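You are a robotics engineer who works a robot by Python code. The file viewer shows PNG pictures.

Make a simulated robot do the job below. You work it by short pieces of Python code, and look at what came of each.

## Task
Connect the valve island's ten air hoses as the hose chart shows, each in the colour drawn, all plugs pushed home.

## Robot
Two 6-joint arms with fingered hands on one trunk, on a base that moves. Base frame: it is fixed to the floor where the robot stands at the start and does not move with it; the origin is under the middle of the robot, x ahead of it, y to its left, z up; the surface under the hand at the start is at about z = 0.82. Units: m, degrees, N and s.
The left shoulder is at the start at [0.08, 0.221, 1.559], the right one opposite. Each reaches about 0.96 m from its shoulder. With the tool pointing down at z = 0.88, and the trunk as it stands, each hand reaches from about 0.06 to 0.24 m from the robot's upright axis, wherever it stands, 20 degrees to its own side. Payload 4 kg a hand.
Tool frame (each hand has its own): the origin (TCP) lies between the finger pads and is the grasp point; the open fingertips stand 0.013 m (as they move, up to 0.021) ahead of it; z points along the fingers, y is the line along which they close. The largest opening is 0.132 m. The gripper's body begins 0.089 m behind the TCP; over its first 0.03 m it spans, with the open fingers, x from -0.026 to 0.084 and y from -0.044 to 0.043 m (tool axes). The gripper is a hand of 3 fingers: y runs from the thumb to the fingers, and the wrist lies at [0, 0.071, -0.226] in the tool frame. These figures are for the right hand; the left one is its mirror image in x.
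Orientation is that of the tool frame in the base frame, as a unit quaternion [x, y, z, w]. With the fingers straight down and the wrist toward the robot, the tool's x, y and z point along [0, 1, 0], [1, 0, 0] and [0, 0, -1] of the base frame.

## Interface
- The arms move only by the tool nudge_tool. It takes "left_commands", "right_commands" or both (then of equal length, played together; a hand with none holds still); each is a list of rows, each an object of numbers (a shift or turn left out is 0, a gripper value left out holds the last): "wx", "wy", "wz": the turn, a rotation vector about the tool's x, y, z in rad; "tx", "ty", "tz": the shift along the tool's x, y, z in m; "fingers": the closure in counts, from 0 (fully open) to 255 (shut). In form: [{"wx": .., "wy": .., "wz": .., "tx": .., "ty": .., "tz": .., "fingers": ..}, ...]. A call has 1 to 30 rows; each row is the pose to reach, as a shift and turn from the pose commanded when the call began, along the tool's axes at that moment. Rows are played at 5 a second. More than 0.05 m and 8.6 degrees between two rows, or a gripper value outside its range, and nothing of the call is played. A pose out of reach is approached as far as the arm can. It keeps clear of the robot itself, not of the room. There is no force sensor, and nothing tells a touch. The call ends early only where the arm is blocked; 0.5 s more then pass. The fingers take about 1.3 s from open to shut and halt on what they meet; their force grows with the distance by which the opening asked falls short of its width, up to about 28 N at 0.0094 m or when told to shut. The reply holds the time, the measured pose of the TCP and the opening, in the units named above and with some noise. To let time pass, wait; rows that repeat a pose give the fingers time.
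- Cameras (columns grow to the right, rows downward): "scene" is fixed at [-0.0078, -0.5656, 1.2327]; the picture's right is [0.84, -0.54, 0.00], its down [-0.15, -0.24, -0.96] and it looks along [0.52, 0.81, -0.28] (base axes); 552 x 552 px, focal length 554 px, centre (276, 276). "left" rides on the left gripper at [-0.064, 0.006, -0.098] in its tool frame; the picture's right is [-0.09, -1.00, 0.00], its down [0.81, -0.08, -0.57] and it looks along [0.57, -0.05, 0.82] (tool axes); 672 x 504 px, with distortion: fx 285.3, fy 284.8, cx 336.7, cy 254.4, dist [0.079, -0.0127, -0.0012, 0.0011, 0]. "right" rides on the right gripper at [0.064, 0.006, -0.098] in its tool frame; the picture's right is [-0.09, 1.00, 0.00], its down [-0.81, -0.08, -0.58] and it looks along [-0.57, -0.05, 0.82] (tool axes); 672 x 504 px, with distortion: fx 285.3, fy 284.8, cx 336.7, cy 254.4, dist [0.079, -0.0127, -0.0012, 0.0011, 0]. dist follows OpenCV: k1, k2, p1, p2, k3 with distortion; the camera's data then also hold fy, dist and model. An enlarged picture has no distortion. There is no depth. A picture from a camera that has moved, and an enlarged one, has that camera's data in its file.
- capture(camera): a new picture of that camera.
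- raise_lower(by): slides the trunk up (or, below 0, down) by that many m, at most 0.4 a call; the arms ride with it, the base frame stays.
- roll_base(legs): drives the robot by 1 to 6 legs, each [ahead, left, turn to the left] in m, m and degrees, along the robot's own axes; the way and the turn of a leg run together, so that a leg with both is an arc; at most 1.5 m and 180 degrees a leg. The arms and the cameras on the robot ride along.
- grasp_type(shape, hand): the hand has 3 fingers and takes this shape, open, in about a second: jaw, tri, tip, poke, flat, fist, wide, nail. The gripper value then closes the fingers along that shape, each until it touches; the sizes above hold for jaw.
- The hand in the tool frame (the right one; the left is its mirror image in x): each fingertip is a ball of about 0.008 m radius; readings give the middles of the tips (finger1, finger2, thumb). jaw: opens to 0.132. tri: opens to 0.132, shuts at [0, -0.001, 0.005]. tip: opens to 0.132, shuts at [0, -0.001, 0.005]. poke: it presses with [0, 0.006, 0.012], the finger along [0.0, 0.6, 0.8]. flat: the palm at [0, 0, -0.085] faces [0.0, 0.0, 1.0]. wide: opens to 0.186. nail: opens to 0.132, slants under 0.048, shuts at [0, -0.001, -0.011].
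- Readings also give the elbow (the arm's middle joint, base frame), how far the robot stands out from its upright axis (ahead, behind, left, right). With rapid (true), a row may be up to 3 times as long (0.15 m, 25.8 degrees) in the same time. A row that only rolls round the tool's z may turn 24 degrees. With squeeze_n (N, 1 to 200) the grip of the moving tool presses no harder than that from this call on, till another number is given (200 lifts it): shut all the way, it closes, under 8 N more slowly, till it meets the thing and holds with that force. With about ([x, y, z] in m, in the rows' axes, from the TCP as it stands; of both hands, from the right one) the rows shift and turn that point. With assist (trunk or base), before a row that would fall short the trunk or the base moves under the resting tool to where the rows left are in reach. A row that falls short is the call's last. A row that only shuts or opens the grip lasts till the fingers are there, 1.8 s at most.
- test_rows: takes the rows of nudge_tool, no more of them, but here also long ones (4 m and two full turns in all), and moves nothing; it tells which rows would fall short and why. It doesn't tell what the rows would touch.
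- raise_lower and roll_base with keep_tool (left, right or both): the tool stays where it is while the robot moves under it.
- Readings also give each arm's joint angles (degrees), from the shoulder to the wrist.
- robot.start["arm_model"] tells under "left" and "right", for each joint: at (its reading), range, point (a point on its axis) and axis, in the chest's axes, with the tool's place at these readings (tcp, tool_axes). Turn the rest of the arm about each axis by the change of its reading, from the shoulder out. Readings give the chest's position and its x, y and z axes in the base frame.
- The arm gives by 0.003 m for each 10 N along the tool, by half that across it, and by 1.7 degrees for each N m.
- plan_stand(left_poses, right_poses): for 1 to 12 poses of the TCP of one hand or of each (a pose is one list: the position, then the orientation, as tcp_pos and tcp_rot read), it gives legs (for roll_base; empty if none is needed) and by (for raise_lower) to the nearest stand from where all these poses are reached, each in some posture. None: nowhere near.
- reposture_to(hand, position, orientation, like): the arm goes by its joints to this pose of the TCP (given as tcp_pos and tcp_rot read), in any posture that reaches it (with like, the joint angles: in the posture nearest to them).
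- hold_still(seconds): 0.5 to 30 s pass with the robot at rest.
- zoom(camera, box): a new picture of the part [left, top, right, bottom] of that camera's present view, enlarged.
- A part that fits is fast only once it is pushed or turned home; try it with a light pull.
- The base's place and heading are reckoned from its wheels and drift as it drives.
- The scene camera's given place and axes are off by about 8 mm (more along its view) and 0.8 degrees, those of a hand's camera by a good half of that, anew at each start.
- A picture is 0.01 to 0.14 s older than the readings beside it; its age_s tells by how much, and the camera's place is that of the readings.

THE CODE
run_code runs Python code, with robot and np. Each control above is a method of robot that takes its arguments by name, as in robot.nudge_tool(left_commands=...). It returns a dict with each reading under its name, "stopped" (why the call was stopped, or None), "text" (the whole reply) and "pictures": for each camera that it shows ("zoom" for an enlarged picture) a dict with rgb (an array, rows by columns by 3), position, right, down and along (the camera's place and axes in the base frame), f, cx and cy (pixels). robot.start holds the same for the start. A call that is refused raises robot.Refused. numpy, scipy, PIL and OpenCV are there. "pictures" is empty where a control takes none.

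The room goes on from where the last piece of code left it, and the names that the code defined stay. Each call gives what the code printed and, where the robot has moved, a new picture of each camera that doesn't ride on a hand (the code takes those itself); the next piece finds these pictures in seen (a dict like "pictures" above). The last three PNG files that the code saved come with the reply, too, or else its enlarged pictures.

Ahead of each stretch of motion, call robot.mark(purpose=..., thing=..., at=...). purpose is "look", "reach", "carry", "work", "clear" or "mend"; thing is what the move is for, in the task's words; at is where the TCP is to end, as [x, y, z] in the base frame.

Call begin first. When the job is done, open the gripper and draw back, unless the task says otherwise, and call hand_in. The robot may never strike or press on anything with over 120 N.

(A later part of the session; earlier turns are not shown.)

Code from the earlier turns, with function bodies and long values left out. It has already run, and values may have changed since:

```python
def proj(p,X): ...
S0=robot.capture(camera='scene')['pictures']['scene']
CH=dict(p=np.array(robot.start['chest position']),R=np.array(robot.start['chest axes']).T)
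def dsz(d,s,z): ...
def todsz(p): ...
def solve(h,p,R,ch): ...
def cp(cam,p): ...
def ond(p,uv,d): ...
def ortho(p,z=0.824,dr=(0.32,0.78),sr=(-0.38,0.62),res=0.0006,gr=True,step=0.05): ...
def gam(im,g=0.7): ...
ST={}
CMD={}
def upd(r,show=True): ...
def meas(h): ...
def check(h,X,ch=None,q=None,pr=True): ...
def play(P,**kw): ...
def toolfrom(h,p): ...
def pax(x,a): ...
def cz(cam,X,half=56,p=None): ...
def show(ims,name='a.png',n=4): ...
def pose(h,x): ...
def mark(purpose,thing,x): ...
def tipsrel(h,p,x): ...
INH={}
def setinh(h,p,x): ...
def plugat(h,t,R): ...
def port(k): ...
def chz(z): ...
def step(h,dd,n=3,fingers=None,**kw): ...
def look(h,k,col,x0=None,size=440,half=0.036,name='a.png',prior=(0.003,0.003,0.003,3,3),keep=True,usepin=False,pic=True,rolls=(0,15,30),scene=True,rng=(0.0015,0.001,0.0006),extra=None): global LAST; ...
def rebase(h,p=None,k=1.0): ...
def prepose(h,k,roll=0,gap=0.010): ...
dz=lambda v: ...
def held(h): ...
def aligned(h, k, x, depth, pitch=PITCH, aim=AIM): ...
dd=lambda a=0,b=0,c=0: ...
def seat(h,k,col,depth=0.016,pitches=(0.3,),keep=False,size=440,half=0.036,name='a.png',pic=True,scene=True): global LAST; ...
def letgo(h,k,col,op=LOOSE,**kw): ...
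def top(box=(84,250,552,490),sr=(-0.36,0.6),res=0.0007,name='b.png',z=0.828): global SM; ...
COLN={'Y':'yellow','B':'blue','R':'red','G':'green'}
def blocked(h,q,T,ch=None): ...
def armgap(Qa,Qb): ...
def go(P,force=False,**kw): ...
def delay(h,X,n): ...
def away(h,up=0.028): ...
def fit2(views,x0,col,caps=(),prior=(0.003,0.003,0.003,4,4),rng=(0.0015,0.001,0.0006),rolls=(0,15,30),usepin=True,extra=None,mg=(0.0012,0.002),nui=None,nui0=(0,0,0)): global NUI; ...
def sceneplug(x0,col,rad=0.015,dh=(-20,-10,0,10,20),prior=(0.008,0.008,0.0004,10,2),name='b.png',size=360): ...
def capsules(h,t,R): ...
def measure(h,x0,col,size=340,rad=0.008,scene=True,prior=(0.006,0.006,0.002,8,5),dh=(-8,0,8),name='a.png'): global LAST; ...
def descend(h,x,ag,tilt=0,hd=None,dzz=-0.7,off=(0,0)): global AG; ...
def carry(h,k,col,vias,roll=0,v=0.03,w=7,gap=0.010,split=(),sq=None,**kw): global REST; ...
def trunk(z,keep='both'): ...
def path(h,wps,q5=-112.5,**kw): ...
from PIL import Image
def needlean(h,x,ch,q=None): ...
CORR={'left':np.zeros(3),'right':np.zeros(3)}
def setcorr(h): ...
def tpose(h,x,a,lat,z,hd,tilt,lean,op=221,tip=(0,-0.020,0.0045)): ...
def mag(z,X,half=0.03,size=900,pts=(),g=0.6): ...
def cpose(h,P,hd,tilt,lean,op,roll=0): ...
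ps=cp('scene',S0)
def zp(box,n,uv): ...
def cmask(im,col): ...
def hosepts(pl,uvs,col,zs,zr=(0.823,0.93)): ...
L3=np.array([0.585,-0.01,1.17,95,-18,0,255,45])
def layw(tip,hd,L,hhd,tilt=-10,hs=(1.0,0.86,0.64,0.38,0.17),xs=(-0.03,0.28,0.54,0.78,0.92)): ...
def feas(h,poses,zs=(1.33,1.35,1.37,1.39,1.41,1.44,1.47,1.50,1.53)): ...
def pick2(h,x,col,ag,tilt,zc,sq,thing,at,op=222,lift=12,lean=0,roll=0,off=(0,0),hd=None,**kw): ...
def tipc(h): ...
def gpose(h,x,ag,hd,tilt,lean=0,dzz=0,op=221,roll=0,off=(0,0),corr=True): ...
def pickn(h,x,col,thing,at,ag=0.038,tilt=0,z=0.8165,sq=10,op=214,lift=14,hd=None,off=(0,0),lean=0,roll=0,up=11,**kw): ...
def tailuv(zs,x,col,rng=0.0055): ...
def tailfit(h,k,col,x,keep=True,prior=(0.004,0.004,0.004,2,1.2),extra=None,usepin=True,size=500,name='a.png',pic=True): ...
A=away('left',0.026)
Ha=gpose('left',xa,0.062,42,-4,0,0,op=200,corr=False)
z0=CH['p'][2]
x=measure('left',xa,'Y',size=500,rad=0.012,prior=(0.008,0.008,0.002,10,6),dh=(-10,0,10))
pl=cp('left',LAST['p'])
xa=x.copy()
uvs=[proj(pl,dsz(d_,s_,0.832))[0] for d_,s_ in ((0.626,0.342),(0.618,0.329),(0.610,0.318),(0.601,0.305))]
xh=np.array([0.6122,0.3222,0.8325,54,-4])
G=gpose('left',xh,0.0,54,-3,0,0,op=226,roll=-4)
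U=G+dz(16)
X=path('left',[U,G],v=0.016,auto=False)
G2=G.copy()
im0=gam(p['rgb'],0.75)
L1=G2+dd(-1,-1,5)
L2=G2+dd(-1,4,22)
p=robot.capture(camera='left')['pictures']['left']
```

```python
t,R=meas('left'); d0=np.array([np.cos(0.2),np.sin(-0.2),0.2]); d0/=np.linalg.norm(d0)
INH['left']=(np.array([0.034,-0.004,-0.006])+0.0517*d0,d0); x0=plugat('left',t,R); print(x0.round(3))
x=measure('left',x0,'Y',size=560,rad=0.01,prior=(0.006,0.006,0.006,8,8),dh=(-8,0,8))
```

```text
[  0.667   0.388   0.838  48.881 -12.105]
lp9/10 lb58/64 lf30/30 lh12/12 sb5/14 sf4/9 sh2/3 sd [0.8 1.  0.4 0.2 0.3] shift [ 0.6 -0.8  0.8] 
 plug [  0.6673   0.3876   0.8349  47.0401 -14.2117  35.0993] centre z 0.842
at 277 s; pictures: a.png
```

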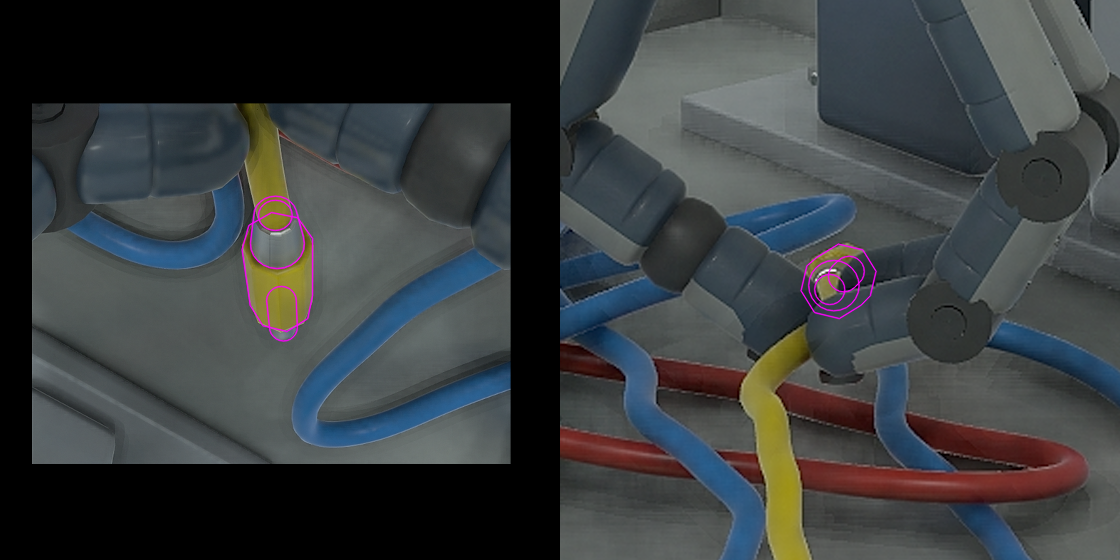

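```python
pp=dict(LAST['p']); pp['position']=pp['position']+NUI; setinh('left',pp,x)
pre=prepose('left','STOP_OUT',0,gap=0.014); print(pre.round(3))
V=np.array([0.618,0.338,0.858,16,9,-2,255,0])
x=carry('left','STOP_OUT','Y',[V],roll=0,v=0.02,w=6,gap=0.014,size=560)
```

```text
in hand: tip [ 83.2 -15.5   6.8] dir [ 0.958 -0.167  0.233]
[  0.636   0.366   0.853  -9.592  14.07    0.    255.      0.   ]
left 10 rows; unreachable [] margin 9@0 clear 0.084@0 q end [ -1.  15.  74. -39. -74. -87.] max dq 5.0
[[-0.0113, 0.008, -0.009], [0.0119, 0.0092, -0.0112], [-0.0002, -0.008, -0.011]]
Traceback (most recent call last):
  File "code167", line 4, in <module>
    x=carry('left','STOP_OUT','Y',[V],roll=0,v=0.02,w=6,gap=0.014,size=560)
  File "code90", line 9, in carry
    play({h:X[a_:b_]},**({'squeeze_n':sq} if sq else {})); print(ST[h+'_fingertips']); assert held(h)
                                                                                              ~~~~^^^
AssertionError
at 279 s; pictures: scene
```

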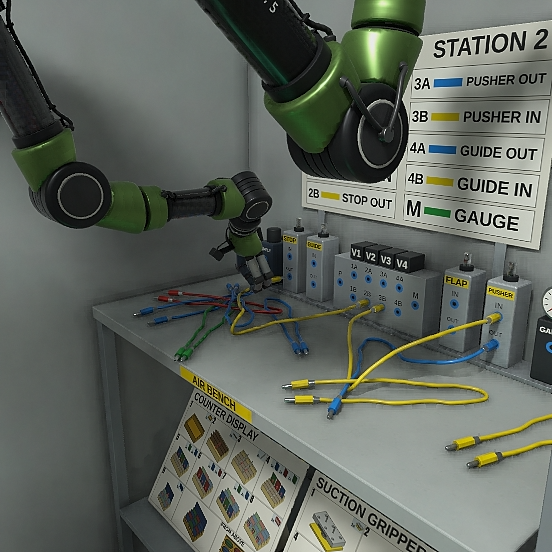

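```python
HOSEG={'left':False,'right':False}
def held(h):
    T=np.array(ST[h+'_fingertips']); return T[:2,1].mean()-T[2,1]>(0.013 if HOSEG[h] else 0.017)
HOSEG['left']=True
x=look('left','STOP_OUT','Y',usepin=True,prior=(0.004,0.004,0.004,5,5),rolls=(22,7,37),size=560,half=0.045,rng=(0.003,0.0018,0.001,0.0006))
```

```text
ring 71 [-0.1 -2.5 -0.1] lp10/10 lb58/65 lf29/31 lh13/13 sp17/23 sb33/40 sd [0.2 0.1 0.1 0.2 0.2] 
 tip-port [-15.1   0.1   1.1] hd,pitch,roll [ 0.9 -0.6 -1.9] | vs model [-2.2  1.5 -0.   0.6 -0.9] | tool-cmd [ 1.1 -1.8  1.7] [ 0.25 -0.12 -0.01] lean -2.9
at 279 s; pictures: a.png
```

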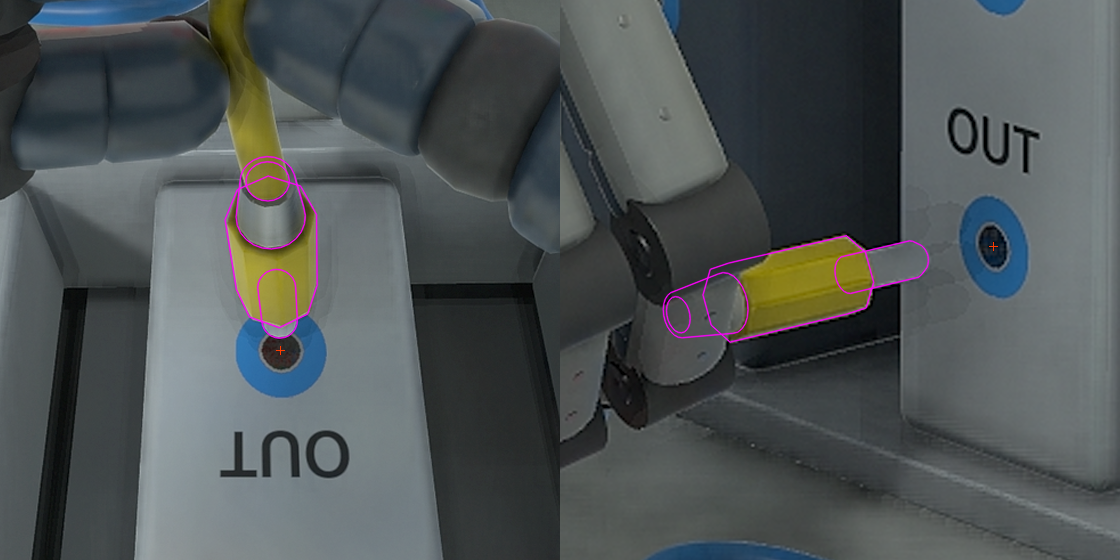

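```python
y=aligned('left','STOP_OUT',x,0,aim=np.array([0,0,0.0])); mark('work','yellow hose plug into STOP OUT',y+dd(10))
play({'left':np.array([y+dd(v) for v in (-10,-5,-1,2,5,7.5,10)])}); print(ST['left_fingertips'])
x=look('left','STOP_OUT','Y',usepin=False,prior=(0.004,0.004,0.004,5,5),rolls=(22,7,37),size=560,half=0.045,rng=(0.003,0.0018,0.001,0.0006))
```

```text
[[-0.0113, 0.008, -0.009], [0.0114, 0.0084, -0.0125], [-0.0002, -0.008, -0.011]]
ring 60 [-0.4 -2.8 -0.8] lb53/62 lf32/34 lh7/12 sb30/32 sd [0.2 0.2 0.2 0.3 0.3] 
 tip-port [5.3 0.5 0.1] hd,pitch,roll [-2.9 -4.6 43.7] | vs model [-3.8  1.3  0.6 -2.8 -5. ] | tool-cmd [ 0.2 -2.5  1.3] [ 0.25 -0.07 -0.24] lean -2.6
at 281 s; pictures: scene, a.png
```

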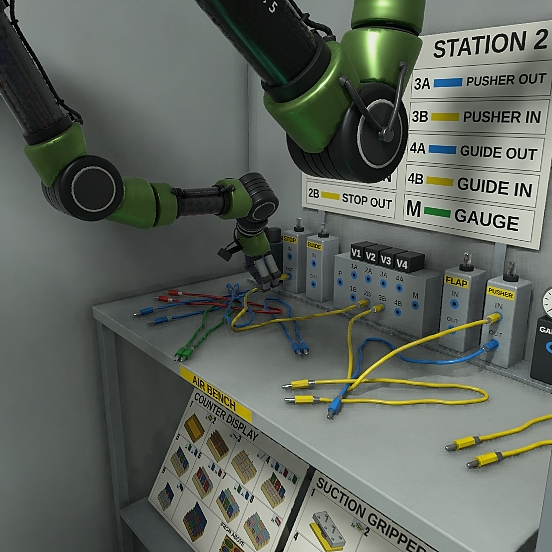

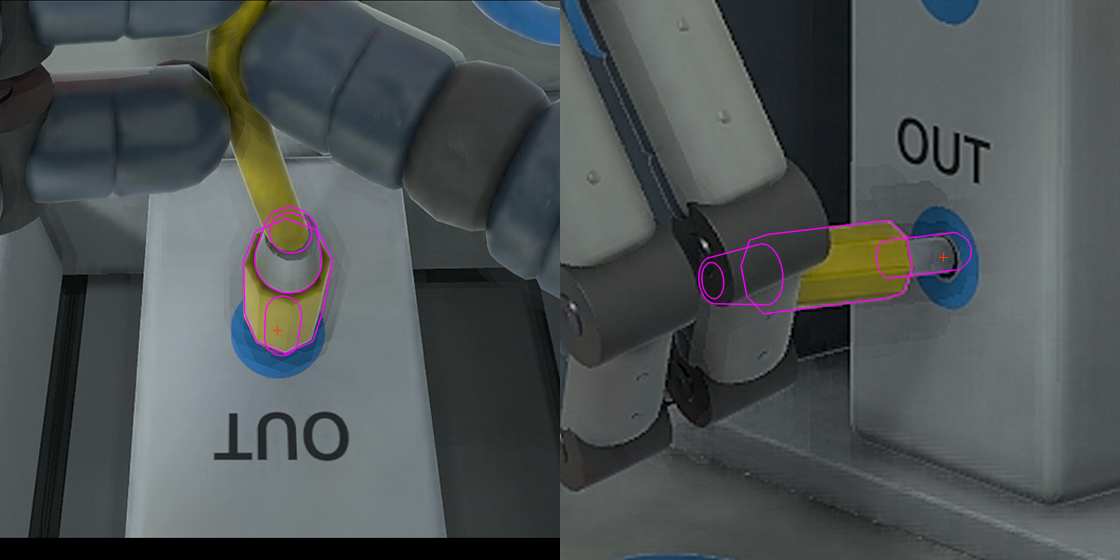

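```python
step('left',[1.0,-3.0,-5.0],2); print(ST['left_fingertips'])
x=seat('left','STOP_OUT','Y',0.007,pitches=(1.5,-1.5,-3.5),size=560,half=0.045)
```

```text
[[-0.0113, 0.008, -0.009], [0.0122, 0.0077, -0.0116], [-0.0002, -0.008, -0.011]]
ring 61 [-0.  -1.5 -0. ] lb54/63 lf31/32 lh3/12 sb20/24 sd [0.2 0.2 0.2 0.3 0.3] 
 DEPTH 5.4 [ 0.1 -0.2] hd,pitch [-2.3 -1.7] | tool-cmd [ 0.8 -2.7  1.1] [ 0.24 -0.12 -0.12] lean -2.7
at 282 s; pictures: scene, a.png
```

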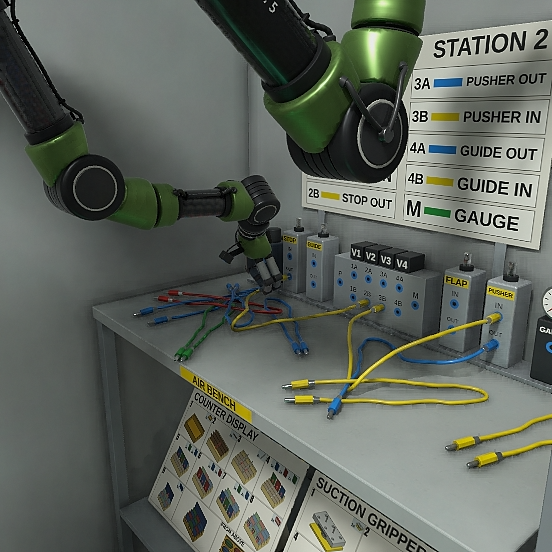

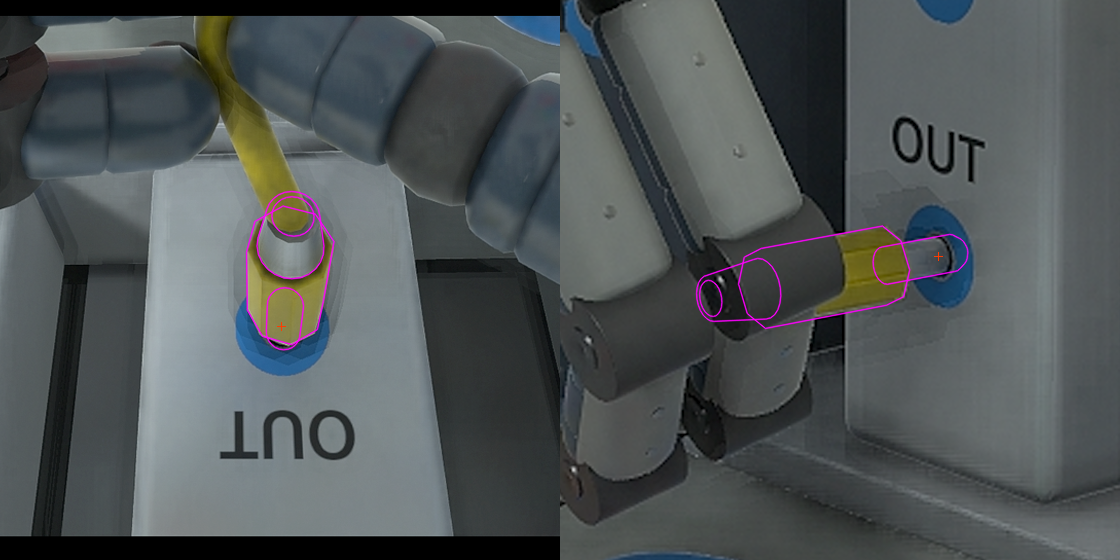

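```python
t,R=LAST['t'],LAST['R']; CORR['left']=CMD['left'][:3]-todsz(t); cen=todsz(t+R@tipc('left')); print(cen.round(4),pax(x,0.075).round(4),CORR['left'].round(4))
xs=np.r_[port('STOP_OUT')+[0.0054,0,0],0,1.0]
a0=(xs[0]-cen[0]); print(a0)
X=np.array([gpose('left',xs,a_,hd_,tl_,0,dz_,op=op_) for a_,hd_,tl_,dz_,op_ in ((a0-0.005,-7.5,12,-2,245),(a0-0.013,-5,9.5,-1.5,243),(0.057,-2.5,7,-1,236),(0.048,-1,5,-1,226),(0.0395,0,4,-1,226))])
print(CMD['left'].round(4)); print(X.round(4))
```

```text
[0.6602 0.3635 0.8585] [0.6642 0.3709 0.8693] [-0.0008  0.0027 -0.0011]
0.07884662474807824
[  0.6622   0.3644   0.8457 -10.4609  15.1057   0.     255.       0.    ]
[[  0.6667   0.369    0.8511  -7.5     12.       0.     245.       0.    ]
 [  0.6743   0.3691   0.8517  -5.       9.5      0.     243.       0.    ]
 [  0.6827   0.3692   0.8523  -2.5      7.       0.     236.       0.    ]
 [  0.6913   0.3693   0.8524  -1.       5.       0.     226.       0.    ]
 [  0.6996   0.3693   0.8525   0.       4.       0.     226.       0.    ]]
at 282 s; pictures: none, as the robot has not moved
```

```python
X=np.array([gpose('left',xs,a_,hd_,tl_,0,dz_,op=op_,off=(0,ds_)) for a_,hd_,tl_,dz_,op_,ds_ in ((a0-0.004,-8,12.5,-6,245,-3),(a0-0.012,-5,9.5,-4.5,243,-1.5),(0.058,-2.5,7,-3,237,-0.5),(0.049,-1,5,-1.8,226,0),(0.0395,0,4,-1.2,226,0))])
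mark('reach','yellow hose plug',X[-1]); go({'left':X}); print(ST['left_fingertips']); HOSEG['left']=False
x=seat('left','STOP_OUT','Y',0.006,pitches=(5,1.5,-2.5),size=560,half=0.04,keep=True); print(tipsrel('left',dict(LAST['p'],position=LAST['p']['position']+LAST['t']-toolfrom('left',LAST['p'])[0]),x).round(1))
```

```text
left 5 rows; unreachable [] margin 25@4 clear 0.039@4 q end [ -2.  40.  35. -41. -77. -76.] max dq 8.0
[[-0.0121, 0.0158, -0.0108], [0.012, 0.0146, -0.0118], [0.0002, -0.0167, -0.0116]]
ring 70 [-0.7 -3.9 -1.3] lb54/65 lf20/21 lh3/10 sb14/22 sf0/5 sh0/3 sd [0.2 0.2 0.2 0.3 0.4] 
 DEPTH 4.3 [0.2 0. ] hd,pitch [2.7 4.9] | tool-cmd [-0.1 -2.   0.7] [ 0.17 -0.27  0.1 ] lean -3.5
[[ 52.1 -14.2   0.1]
 [ 27.9 -14.1   0.6]
 [ 38.3  17.7   0.6]]
at 284 s; pictures: scene, a.png
```

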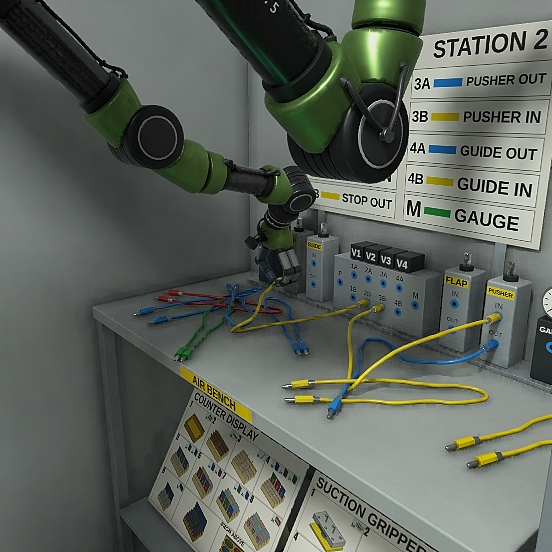

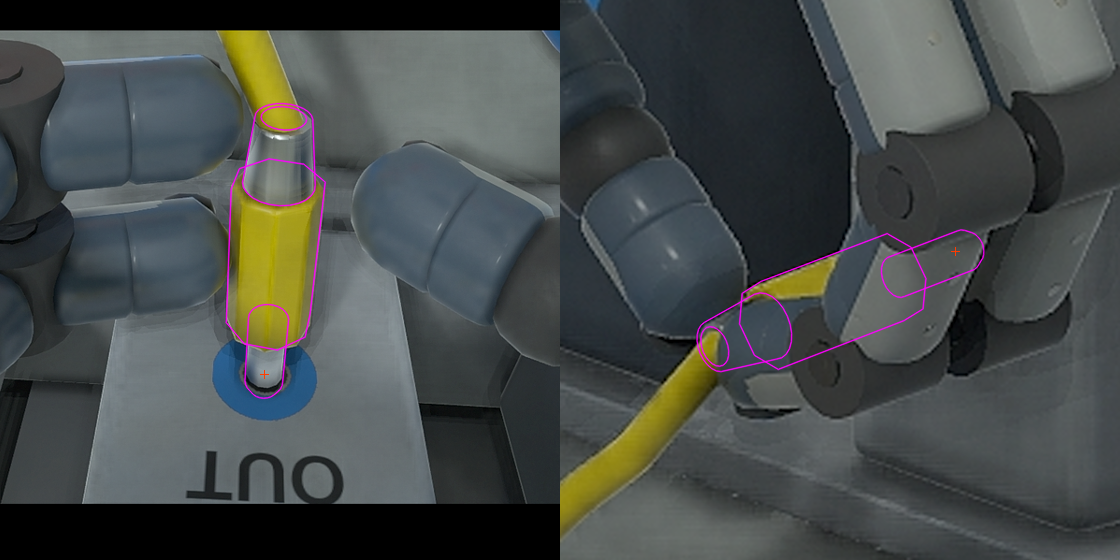

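```python
CORR['left']=CMD['left'][:3]-todsz(LAST['t'])
G=gpose('left',x,0.0392,x[3]-0.5,x[4]+4.2,0,-0.3,op=226); G2=G.copy(); G2[6]=255
go({'left':np.array([G,G2])},squeeze_n=25); print(ST['left_fingertips'])
x=seat('left','STOP_OUT','Y',0.0045,pitches=(5,2),size=560,half=0.04,keep=True); print((INH['left'][0]*1000).round(1),INH['left'][1].round(3))
```

```text
left 2 rows; unreachable [] margin 33@0 clear 0.055@0 q end [ -2.  35.  43. -42. -77. -73.] max dq 0.0
[[-0.0122, 0.0092, -0.0111], [0.0116, 0.0121, -0.0114], [-0.0001, -0.0121, -0.0131]]
ring 67 [-0.9 -2.7 -1.9] lb36/42 lf14/15 lh3/9 sb14/16 sf4/8 sh1/1 sd [0.2 0.2 0.2 0.4 0.4] 
 DEPTH 4.4 [-0.1 -0. ] hd,pitch [4.3 4. ] | tool-cmd [-0.1 -2.8  0.6] [ 0.19  0.   -0.03] lean -3.4
[39.3 -1.9 -9.4] [ 0.995 -0.034  0.089]
at 285 s; pictures: scene, a.png
```

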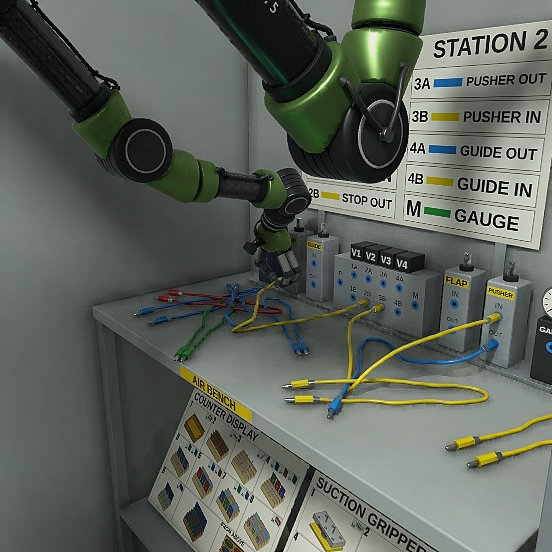

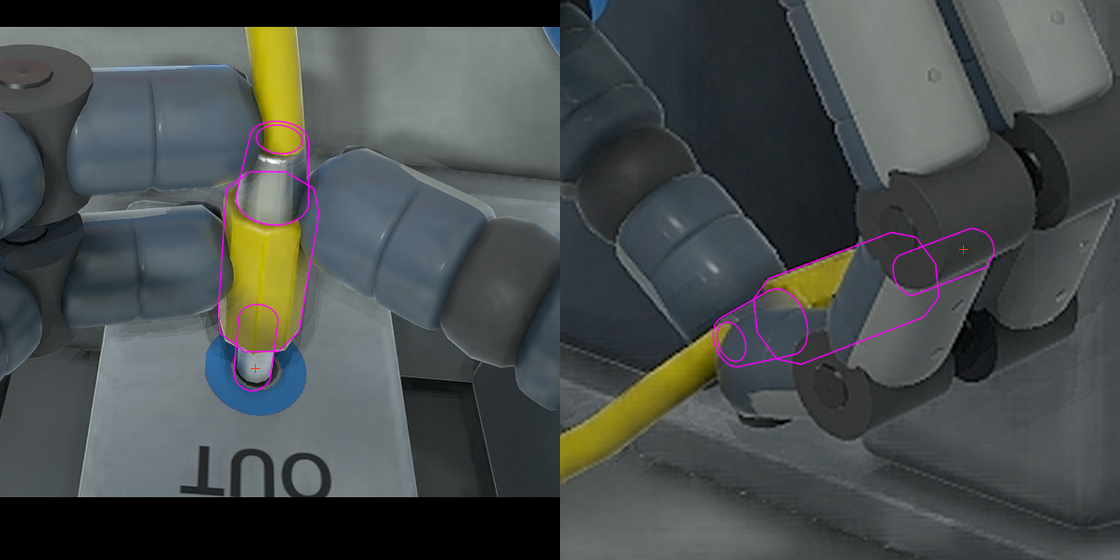

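```python
def home(h,k,col,x,d0,over=20.3,sq=None,size=500):
    y=aligned(h,k,x,d0,pitch=0.4,aim=np.array([0,0,-0.0002])); mark('work',COLN[col]+' hose plug into '+k.replace('PUSH','PUSHER').replace('SUP','SUPPLY').replace('_',' '),y+dd(16-d0*1000))
    n=int(np.ceil((over-d0*1000)/3.0)); X=[y]+[y+dd(v) for v in np.linspace(0,over-d0*1000,n+1)[1:]]
    b,Q=check(h,np.array(X)); assert not b
    play({h:np.array(X)},**({'squeeze_n':sq} if sq else {})); print(ST[h+'_fingertips'])
    return seat(h,k,col,0.016,pitches=(0.3,-1.5),size=size,keep=True)
x=home('left','STOP_OUT','Y',x,0.0044,size=560)
```

```text
left 7 rows; unreachable [] margin 20@6 clear 0.031@6 q end [ -2.  43.  30. -42. -73. -75.] max dq 2.0
[[-0.0122, 0.0092, -0.0111], [0.0116, 0.0121, -0.0114], [0.0, -0.0115, -0.0137]]
ring 56 [-1.4 -1.8 -1.9] lb31/42 lf13/16 lh7/9 sb9/12 sf1/7 sh0/1 sd [0.2 0.2 0.3 0.4 0.5] 
 DEPTH 15.7 [-0.5 -0.3] hd,pitch [-1.4  0.5] | tool-cmd [-3.7 -2.  -0.4] [-0.13 -0.26  0.18] lean -2.0
at 287 s; pictures: scene, a.png
```

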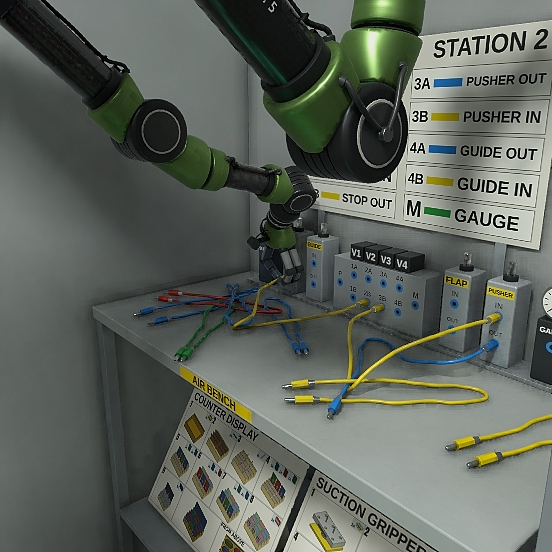

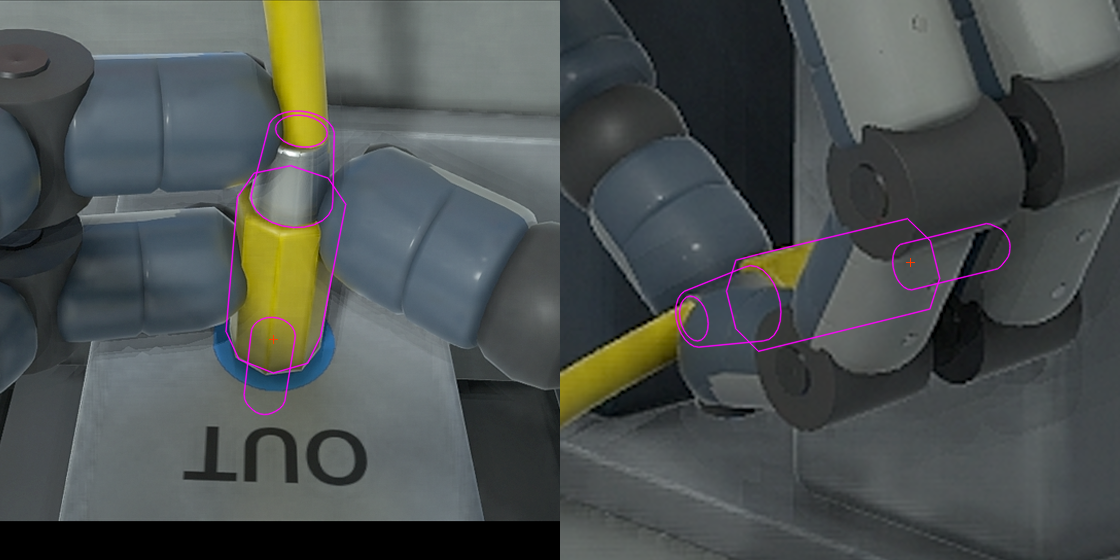

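```python
def finish(h,k,col,extra=0.0,back=5.5,op=222,size=420):
    c=CMD[h].copy(); play({h:np.array(([c+dd(extra)] if extra else [])+[c+dd(extra-back*0.6),c+dd(extra-back)])})
    x=seat(h,k,col,pitches=(0.3,),pic=False); dp=(x[0]-port(k)[0])*1000; print('after pull %.1f'%dp); assert dp>15.0
    return letgo(h,k,col,op=op,size=size)
x=finish('left','STOP_OUT','Y',extra=1.0,back=6.0,size=500)
top(sr=(-0.36,0.6),name='b.png')
```

```text
ring 56 [-0.5 -2.6 -0.8] lb32/42 lf16/16 lh0/9 sb8/11 sf1/7 sd [0.2 0.3 0.3 0.5 0.5] 
 DEPTH 16.2 [ 0.  -0.1] hd,pitch [0.1 0.7] | tool-cmd [ 0.8 -2.6  0.2] [-0.11 -0.25  0.08] lean -3.4
after pull 16.2
ring 61 [-0.6 -2.8 -0.9] lb48/73 lf23/23 lh7/11 sb12/20 sf5/9 sh8/8 sd [0.2 0.2 0.2 0.3 0.4] 
 DEPTH 16.1 [ 0.  -0.4] hd,pitch [0.7 0.2] | tool-cmd [ 1.  -2.3  0.5] [-0.11  0.03  0.17] lean -3.5
at 288 s; pictures: scene, a.png, b.png
```

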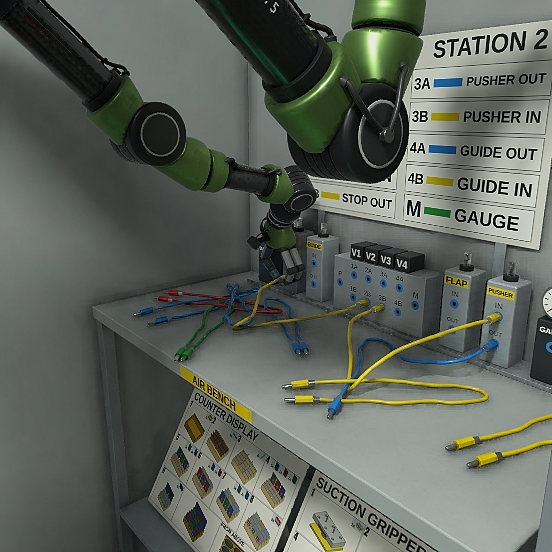

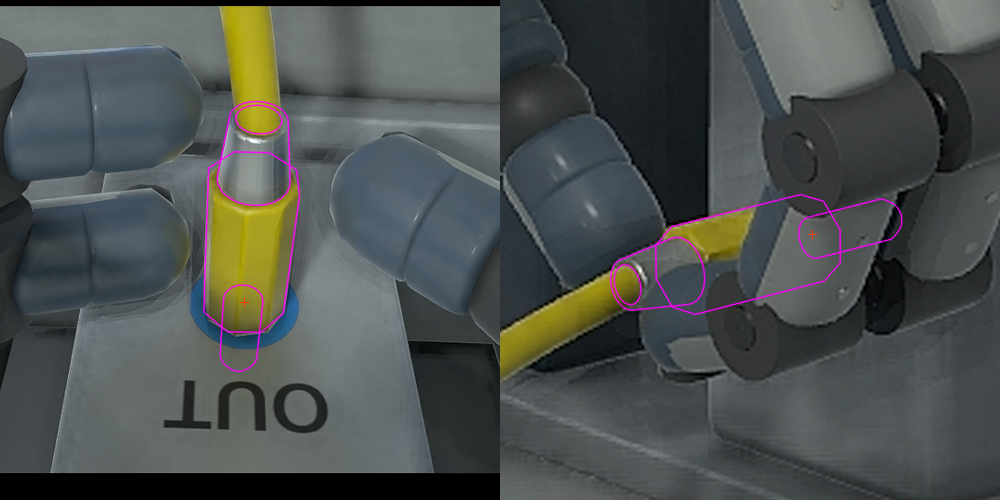

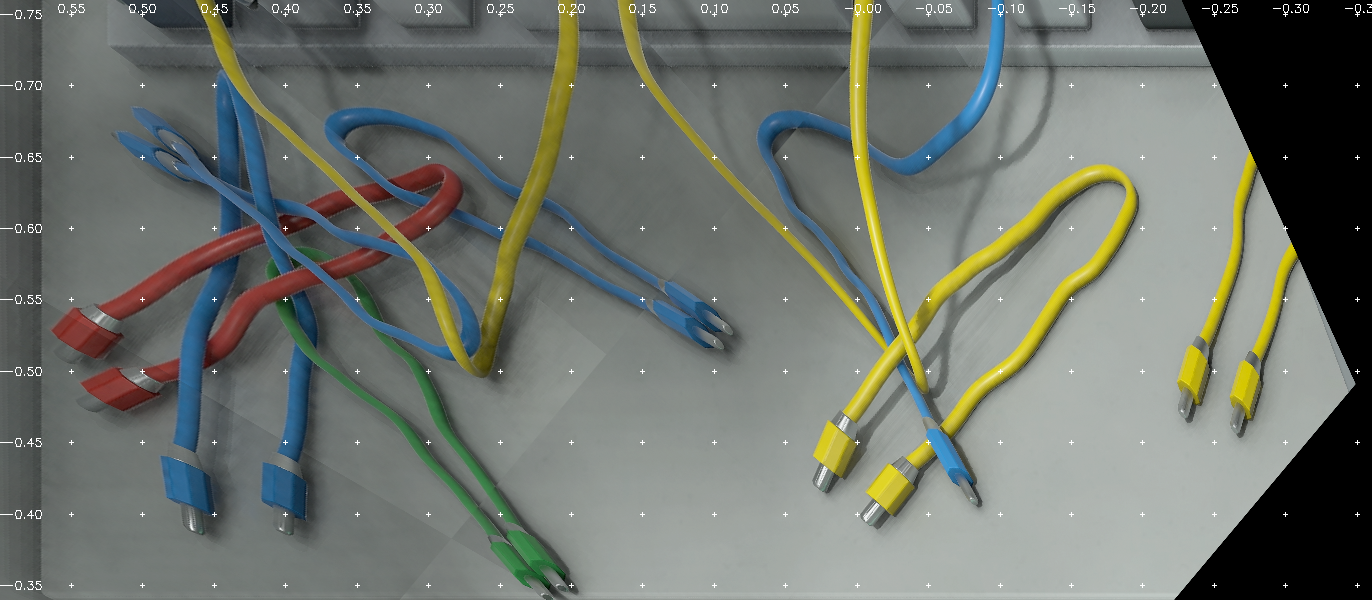

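```python
A=away('left',0.028); A[0]-=0.006
Hh=np.array([0.632,0.243,0.856,52,0,0,212,0]); V=np.array([0.672,0.31,0.885,20,3,0,215,0])
X=path('left',[A,V,Hh],v=0.035,w=8); print(X[:,7].round(0)); mark('reach','blue hose',Hh-dz(40)); go({'left':X})
p=robot.capture(camera='left')['pictures']['left']; pl=cp('left',p); rebase('left',p)
Image.fromarray(gam(p['rgb'],0.75)).save('a.png')
Image.fromarray(ortho(pl,z=0.825,dr=(0.56,0.71),sr=(0.17,0.38),res=0.00024,step=0.01)).save('b.png')
```

```text
[0. 0. 0. 0. 0. 0. 0. 0. 0. 0.]
left 10 rows; unreachable [] margin 7@7 clear 0.033@6 q end [ -11.   45.   26.  -18. -107.  -26.] max dq 10.0
at 291 s; pictures: scene, a.png, b.png
```

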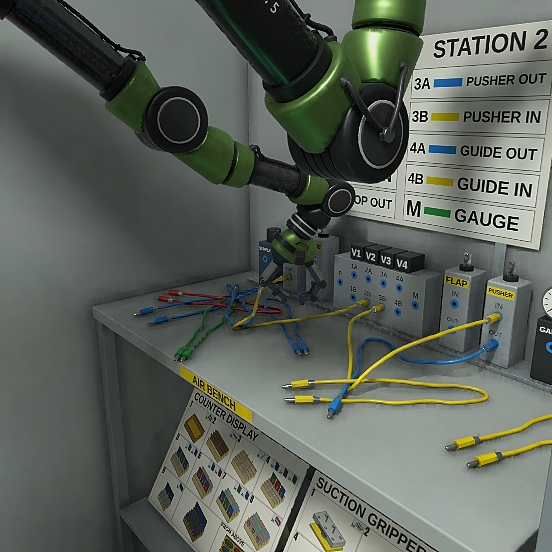

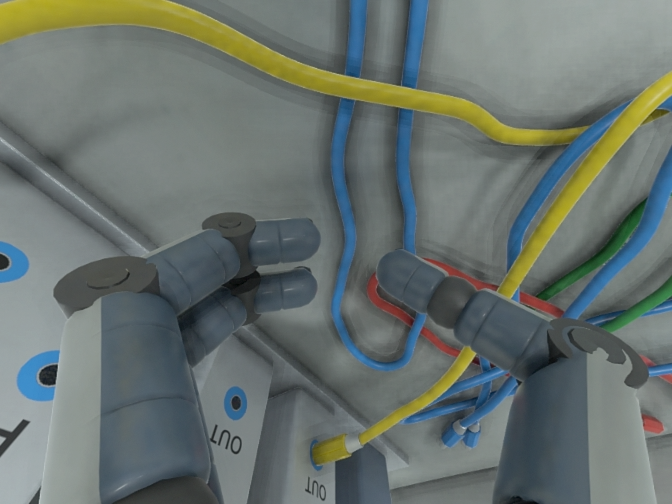

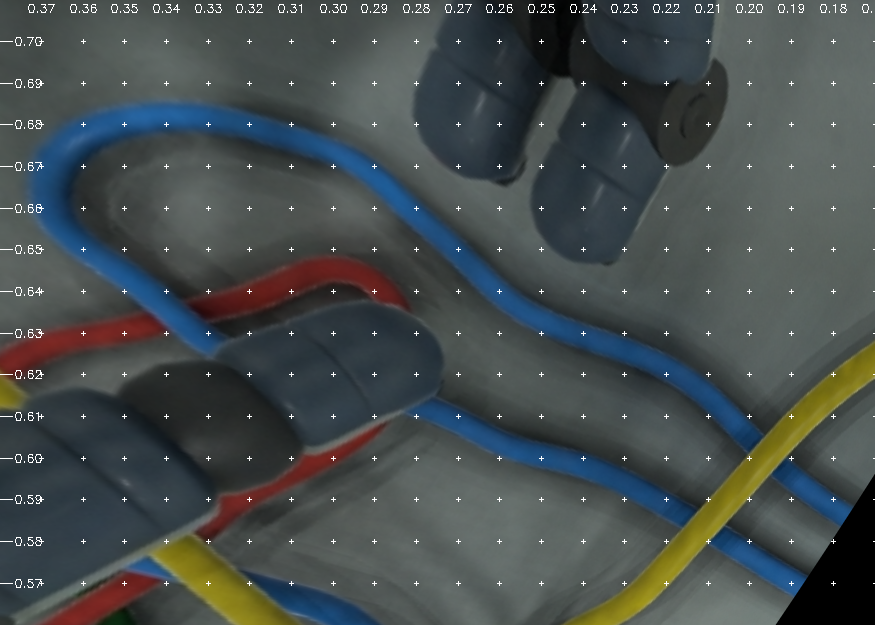

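```python
for hd_,l_ in ((58,0),(58,2),(50,0),(50,2),(58,4)):
    G=gpose('left',np.array([0.6365,0.2545,0.8283,58,0]),0,hd_,0,l_,0,op=228,corr=False); q=solve('left',*pose('left',G),CH); print(hd_,l_,G.round(4),None if q is None else q.round(0))
```

```text
58 0 [  0.6375   0.2539   0.8163  58.       0.       0.     228.       0.    ] None
58 2 [  0.6379   0.2539   0.8163  58.       0.       0.     228.       2.    ] None
50 0 [  0.6374   0.2537   0.8163  50.       0.       0.     228.       0.    ] None
50 2 [  0.6378   0.2537   0.8163  50.       0.       0.     228.       2.    ] None
58 4 [  0.6384   0.2539   0.8164  58.       0.       0.     228.       4.    ] None
at 291 s; pictures: none, as the robot has not moved
```

```python
def ride(z):
    z0=CH['p'][2]; upd(robot.raise_lower(by=float(z-z0)))
    for h in CMD: CMD[h][2]+=CH['p'][2]-z0
    print('trunk',CH['p'][2],[((todsz(meas(h)[0])-CMD[h][:3])*1000).round(1) for h in CMD])
G=gpose('left',np.array([0.6365,0.2545,0.8283,58,0]),0,57,0,0,0,op=226,corr=False); G[2]=0.8162
for zt in (1.43,1.435,1.44): print(zt,solve('left',*pose('left',G),chz(zt)))
U=G.copy(); U[2]=0.858; go({'left':path('left',[U],v=0.016,auto=False)})
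ride(1.432); G2=G.copy(); G2[6]=255
go({'left':np.array([G+dz(3),G,G2])},squeeze_n=9); HOSEG['left']=True; print('pressed',((todsz(meas('left')[0])-G[:3])*1000).round(1),ST['left_fingertips'])
p=robot.capture(camera='left')['pictures']['left']; im0=gam(p['rgb'],0.75)
L1=G2+dz(8); L2=np.array([0.638,0.275,0.89,57,0,0,255,10]); L3=np.array([0.635,0.34,0.98,57,0,0,255,24])
mark('carry','blue hose, lift it free',L3)
X=path('left',[L1,L2,L3],v=0.025,w=7); X=np.vstack([G2+dz(3),X]); print(X[:,7].round(0)); go({'left':X}); print(ST['left_fingertips'])
p=robot.capture(camera='left')['pictures']['left']; show([im0,gam(p['rgb'],0.75)],'a.png')
```

```text
1.43 None
1.435 None
1.44 None
left 1 rows; unreachable [] margin 7@0 clear 0.026@0 q end [ -10.   50.   17.  -15. -104.  -22.] max dq 0
trunk 1.4311 [array([-0.9,  0.1,  0.4]), array([1. , 1.5, 3.6])]
left 3 rows; unreachable [0, 1, 2] margin -8@2 clear 0.023@2 q end [-10.  58.   2. -15. -94. -19.] max dq 8.0
Traceback (most recent call last):
  File "code178", line 9, in <module>
    go({'left':np.array([G+dz(3),G,G2])},squeeze_n=9); HOSEG['left']=True; print('pressed',((todsz(meas('left')[0])-G[:3])*1000).round(1),ST['left_fingertips'])
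    ~~^^^^^^^^^^^^^^^^^^^^^^^^^^^^^^^^^^^^^^^^^^^^^^^
  File "code82", line 11, in go
    b,QQ[h]=check(h,X); assert force or not b
                               ^^^^^^^^^^^^^^
AssertionError
at 293 s; pictures: scene
```

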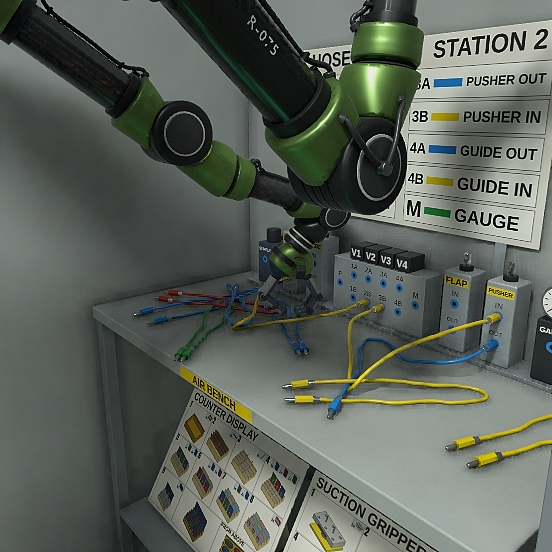

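```python
ride(CH['p'][2]-(CMD['left'][2]-0.8160)); G=CMD['left'].copy(); G2=G.copy(); G2[6]=255
play({'left':np.array([G2])},squeeze_n=9); HOSEG['left']=True; print('pressed',((todsz(meas('left')[0])-G[:3])*1000).round(1),G.round(4),ST['left_fingertips'])
p=robot.capture(camera='left')['pictures']['left']; im0=gam(p['rgb'],0.75)
L1=G2+dz(8); L2=np.array([0.638,0.275,0.89,57,0,0,255,22]); L3=np.array([0.635,0.34,0.98,57,0,0,255,34])
mark('carry','blue hose, lift it free',L3)
X=path('left',[L1,L2,L3],v=0.025,w=7); X=np.vstack([G2+dz(3),X]); print(X[:,7].round(0)); go({'left':X}); print(ST['left_fingertips'])
p=robot.capture(camera='left')['pictures']['left']; show([im0,gam(p['rgb'],0.75)],'a.png')
```

```text
trunk 1.4233 [array([-0.1,  1.3,  1.4]), array([1. , 2.1, 2.8])]
pressed [ 2.2 -1.2  2.9] [  0.6375   0.2538   0.8159  57.       0.       0.     226.       0.    ] [[-0.0124, 0.0061, -0.01], [0.0122, 0.0038, -0.009], [-0.0004, -0.0117, -0.0127]]
[ 0.  3.  9. 16. 22. 27. 30. 33. 35. 38. 39. 39.]
left 12 rows; unreachable [] margin 2@3 clear 0.026@0 q end [  -2.   13.  104.  -22. -113.  -33.] max dq 17.0
[[-0.0118, 0.006, -0.0107], [0.0123, 0.0062, -0.0098], [-0.0001, -0.0091, -0.0119]]
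at 298 s; pictures: scene, a.png
```

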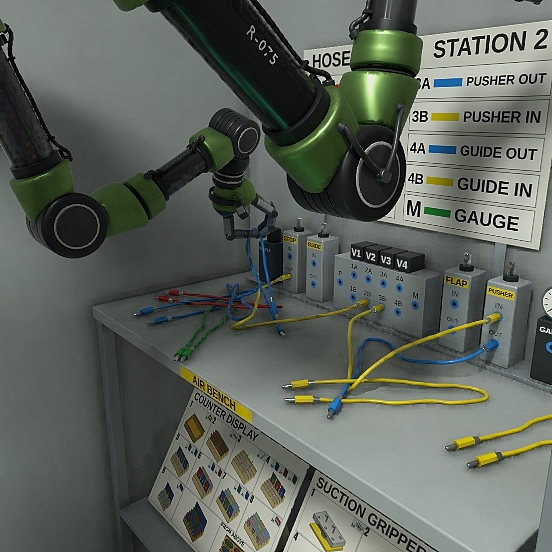

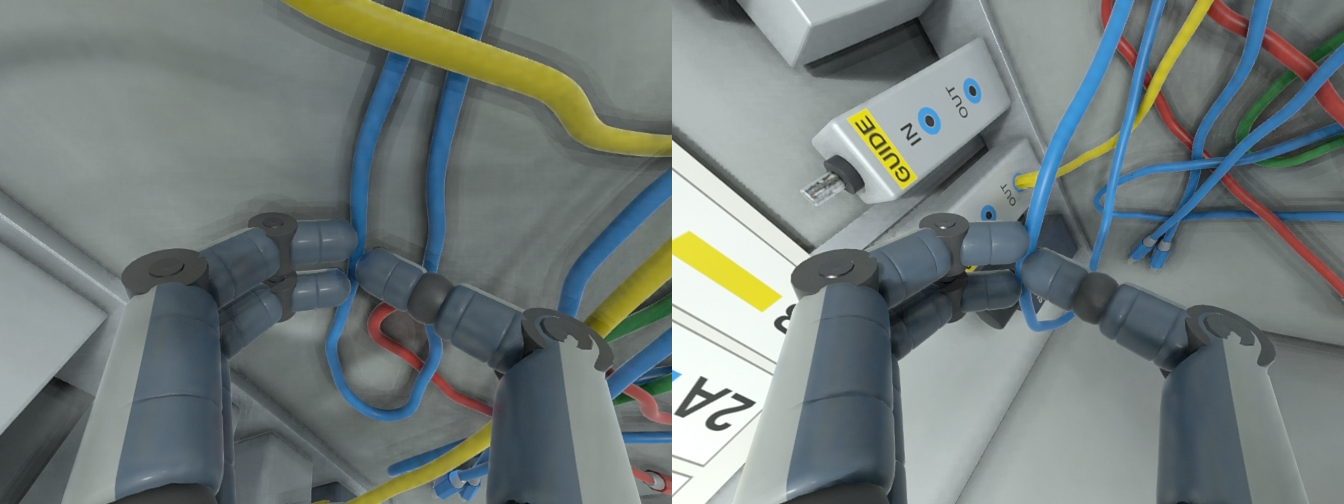

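```python
L4=np.array([0.60,0.37,1.20,57,0,0,255,50])
X=path('left',[L4],v=0.03,w=7); print(X[:,7].round(0)); mark('carry','blue hose, lift it free',L4); go({'left':X}); print(ST['left_fingertips'])
p=robot.capture(camera='left')['pictures']['left']
z2=robot.zoom(camera='scene',box=[140,110,380,350])
show([gam(p['rgb'],0.75),gam(z2['pictures']['zoom']['rgb'],0.7)[24:528]],'a.png')
```

```text
[41. 45. 49. 52. 56. 60. 63. 67. 69. 70.]
left 10 rows; unreachable [] margin 3@1 clear 0.188@0 q end [   3.   10.  138.  -21. -112.  -37.] max dq 5.0
[[-0.0118, 0.006, -0.0107], [0.0123, 0.0062, -0.0098], [-0.0001, -0.0091, -0.0119]]
at 301 s; pictures: scene, a.png
```

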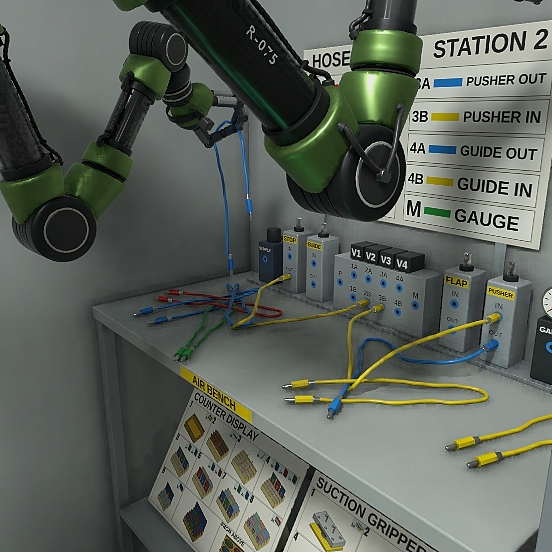

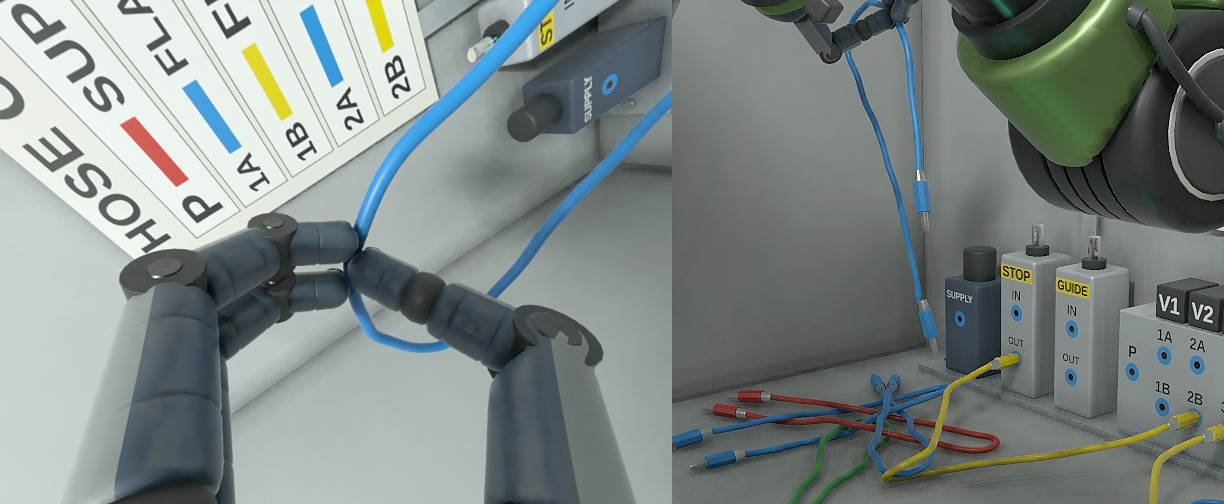

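```python
B=[140,110,380,350]
for d_ in (0.56,0.58,0.60): print(todsz(ond(ps,zp(B,552,(926-672,231+24)),d_)).round(3),todsz(ond(ps,zp(B,552,(936-672,352+24)),d_)).round(3))
L5=np.array([0.655,0.225,1.215,98,0,0,255,62])
X=path('left',[L5],v=0.025,w=6); print(X[:,7].round(0)); mark('carry','blue hose, lay it facing the panel',[0.42,0.16,0.865]); go({'left':X}); print(ST['left_fingertips'])
p=robot.capture(camera='left')['pictures']['left']
B=[190,120,420,350]; z2=robot.zoom(camera='scene',box=B)
show([gam(p['rgb'],0.75),gam(z2['pictures']['zoom']['rgb'],0.7)[24:528]],'a.png')
```

```text
[0.56  0.287 1.031] [0.56  0.275 0.928]
[0.58  0.313 1.025] [0.58  0.301 0.919]
[0.6   0.34  1.019] [0.6   0.327 0.909]
[71. 73. 74. 75. 75. 76. 75. 74. 74.]
left 9 rows; unreachable [] margin 3@7 clear 0.197@0 q end [ -13.   18.  128.   -2. -112.   16.] max dq 7.0
[[-0.0119, 0.0047, -0.0112], [0.0123, 0.0062, -0.0098], [-0.0001, -0.0091, -0.0119]]
at 304 s; pictures: scene, a.png
```

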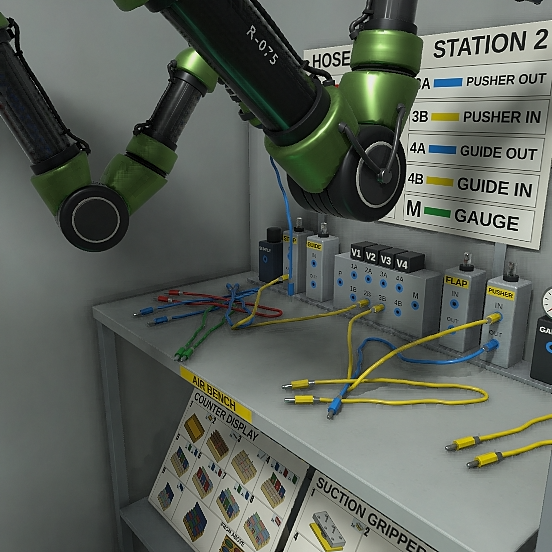

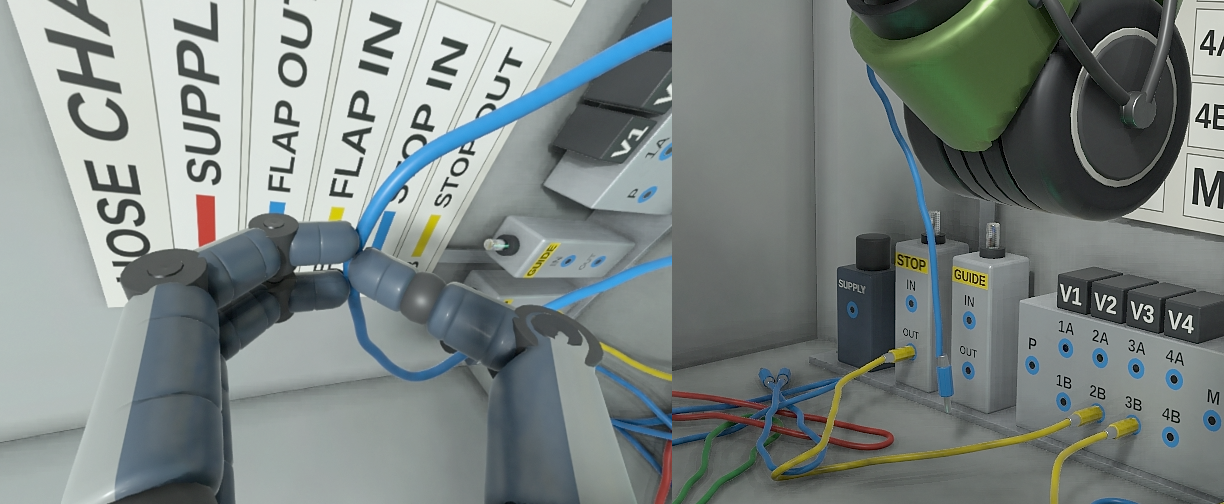

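```python
W=[np.array(w_) for w_ in ([0.675,0.24,1.175,100,0,0,255,66],[0.60,0.205,1.135,100,0,0,255,62],[0.51,0.15,1.075,100,0,0,255,55],[0.43,0.11,1.005,100,0,0,255,48],[0.41,0.14,0.93,100,0,0,255,40],[0.405,0.18,0.872,100,0,0,255,32])]
X=path('left',W,v=0.028,w=7); print(X[:,7].round(0)); go({'left':X}); print(ST['left_fingertips'])
p=robot.capture(camera='left')['pictures']['left']
Image.fromarray(gam(p['rgb'],0.75)).save('a.png'); top(sr=(-0.2,0.6))
```

```text
[72. 69. 67. 67. 66. 66. 64. 63. 61. 60. 58. 56. 53. 50. 46. 44. 41. 38. 35. 33. 32.]
left 21 rows; unreachable [] margin 3@13 clear 0.111@20 q end [ -27.  -15.  119.   10. -108.   38.] max dq 4.0
[[-0.0119, 0.0047, -0.0112], [0.0121, 0.0057, -0.0112], [-0.0001, -0.0091, -0.0119]]
at 314 s; pictures: scene, a.png, b.png
```

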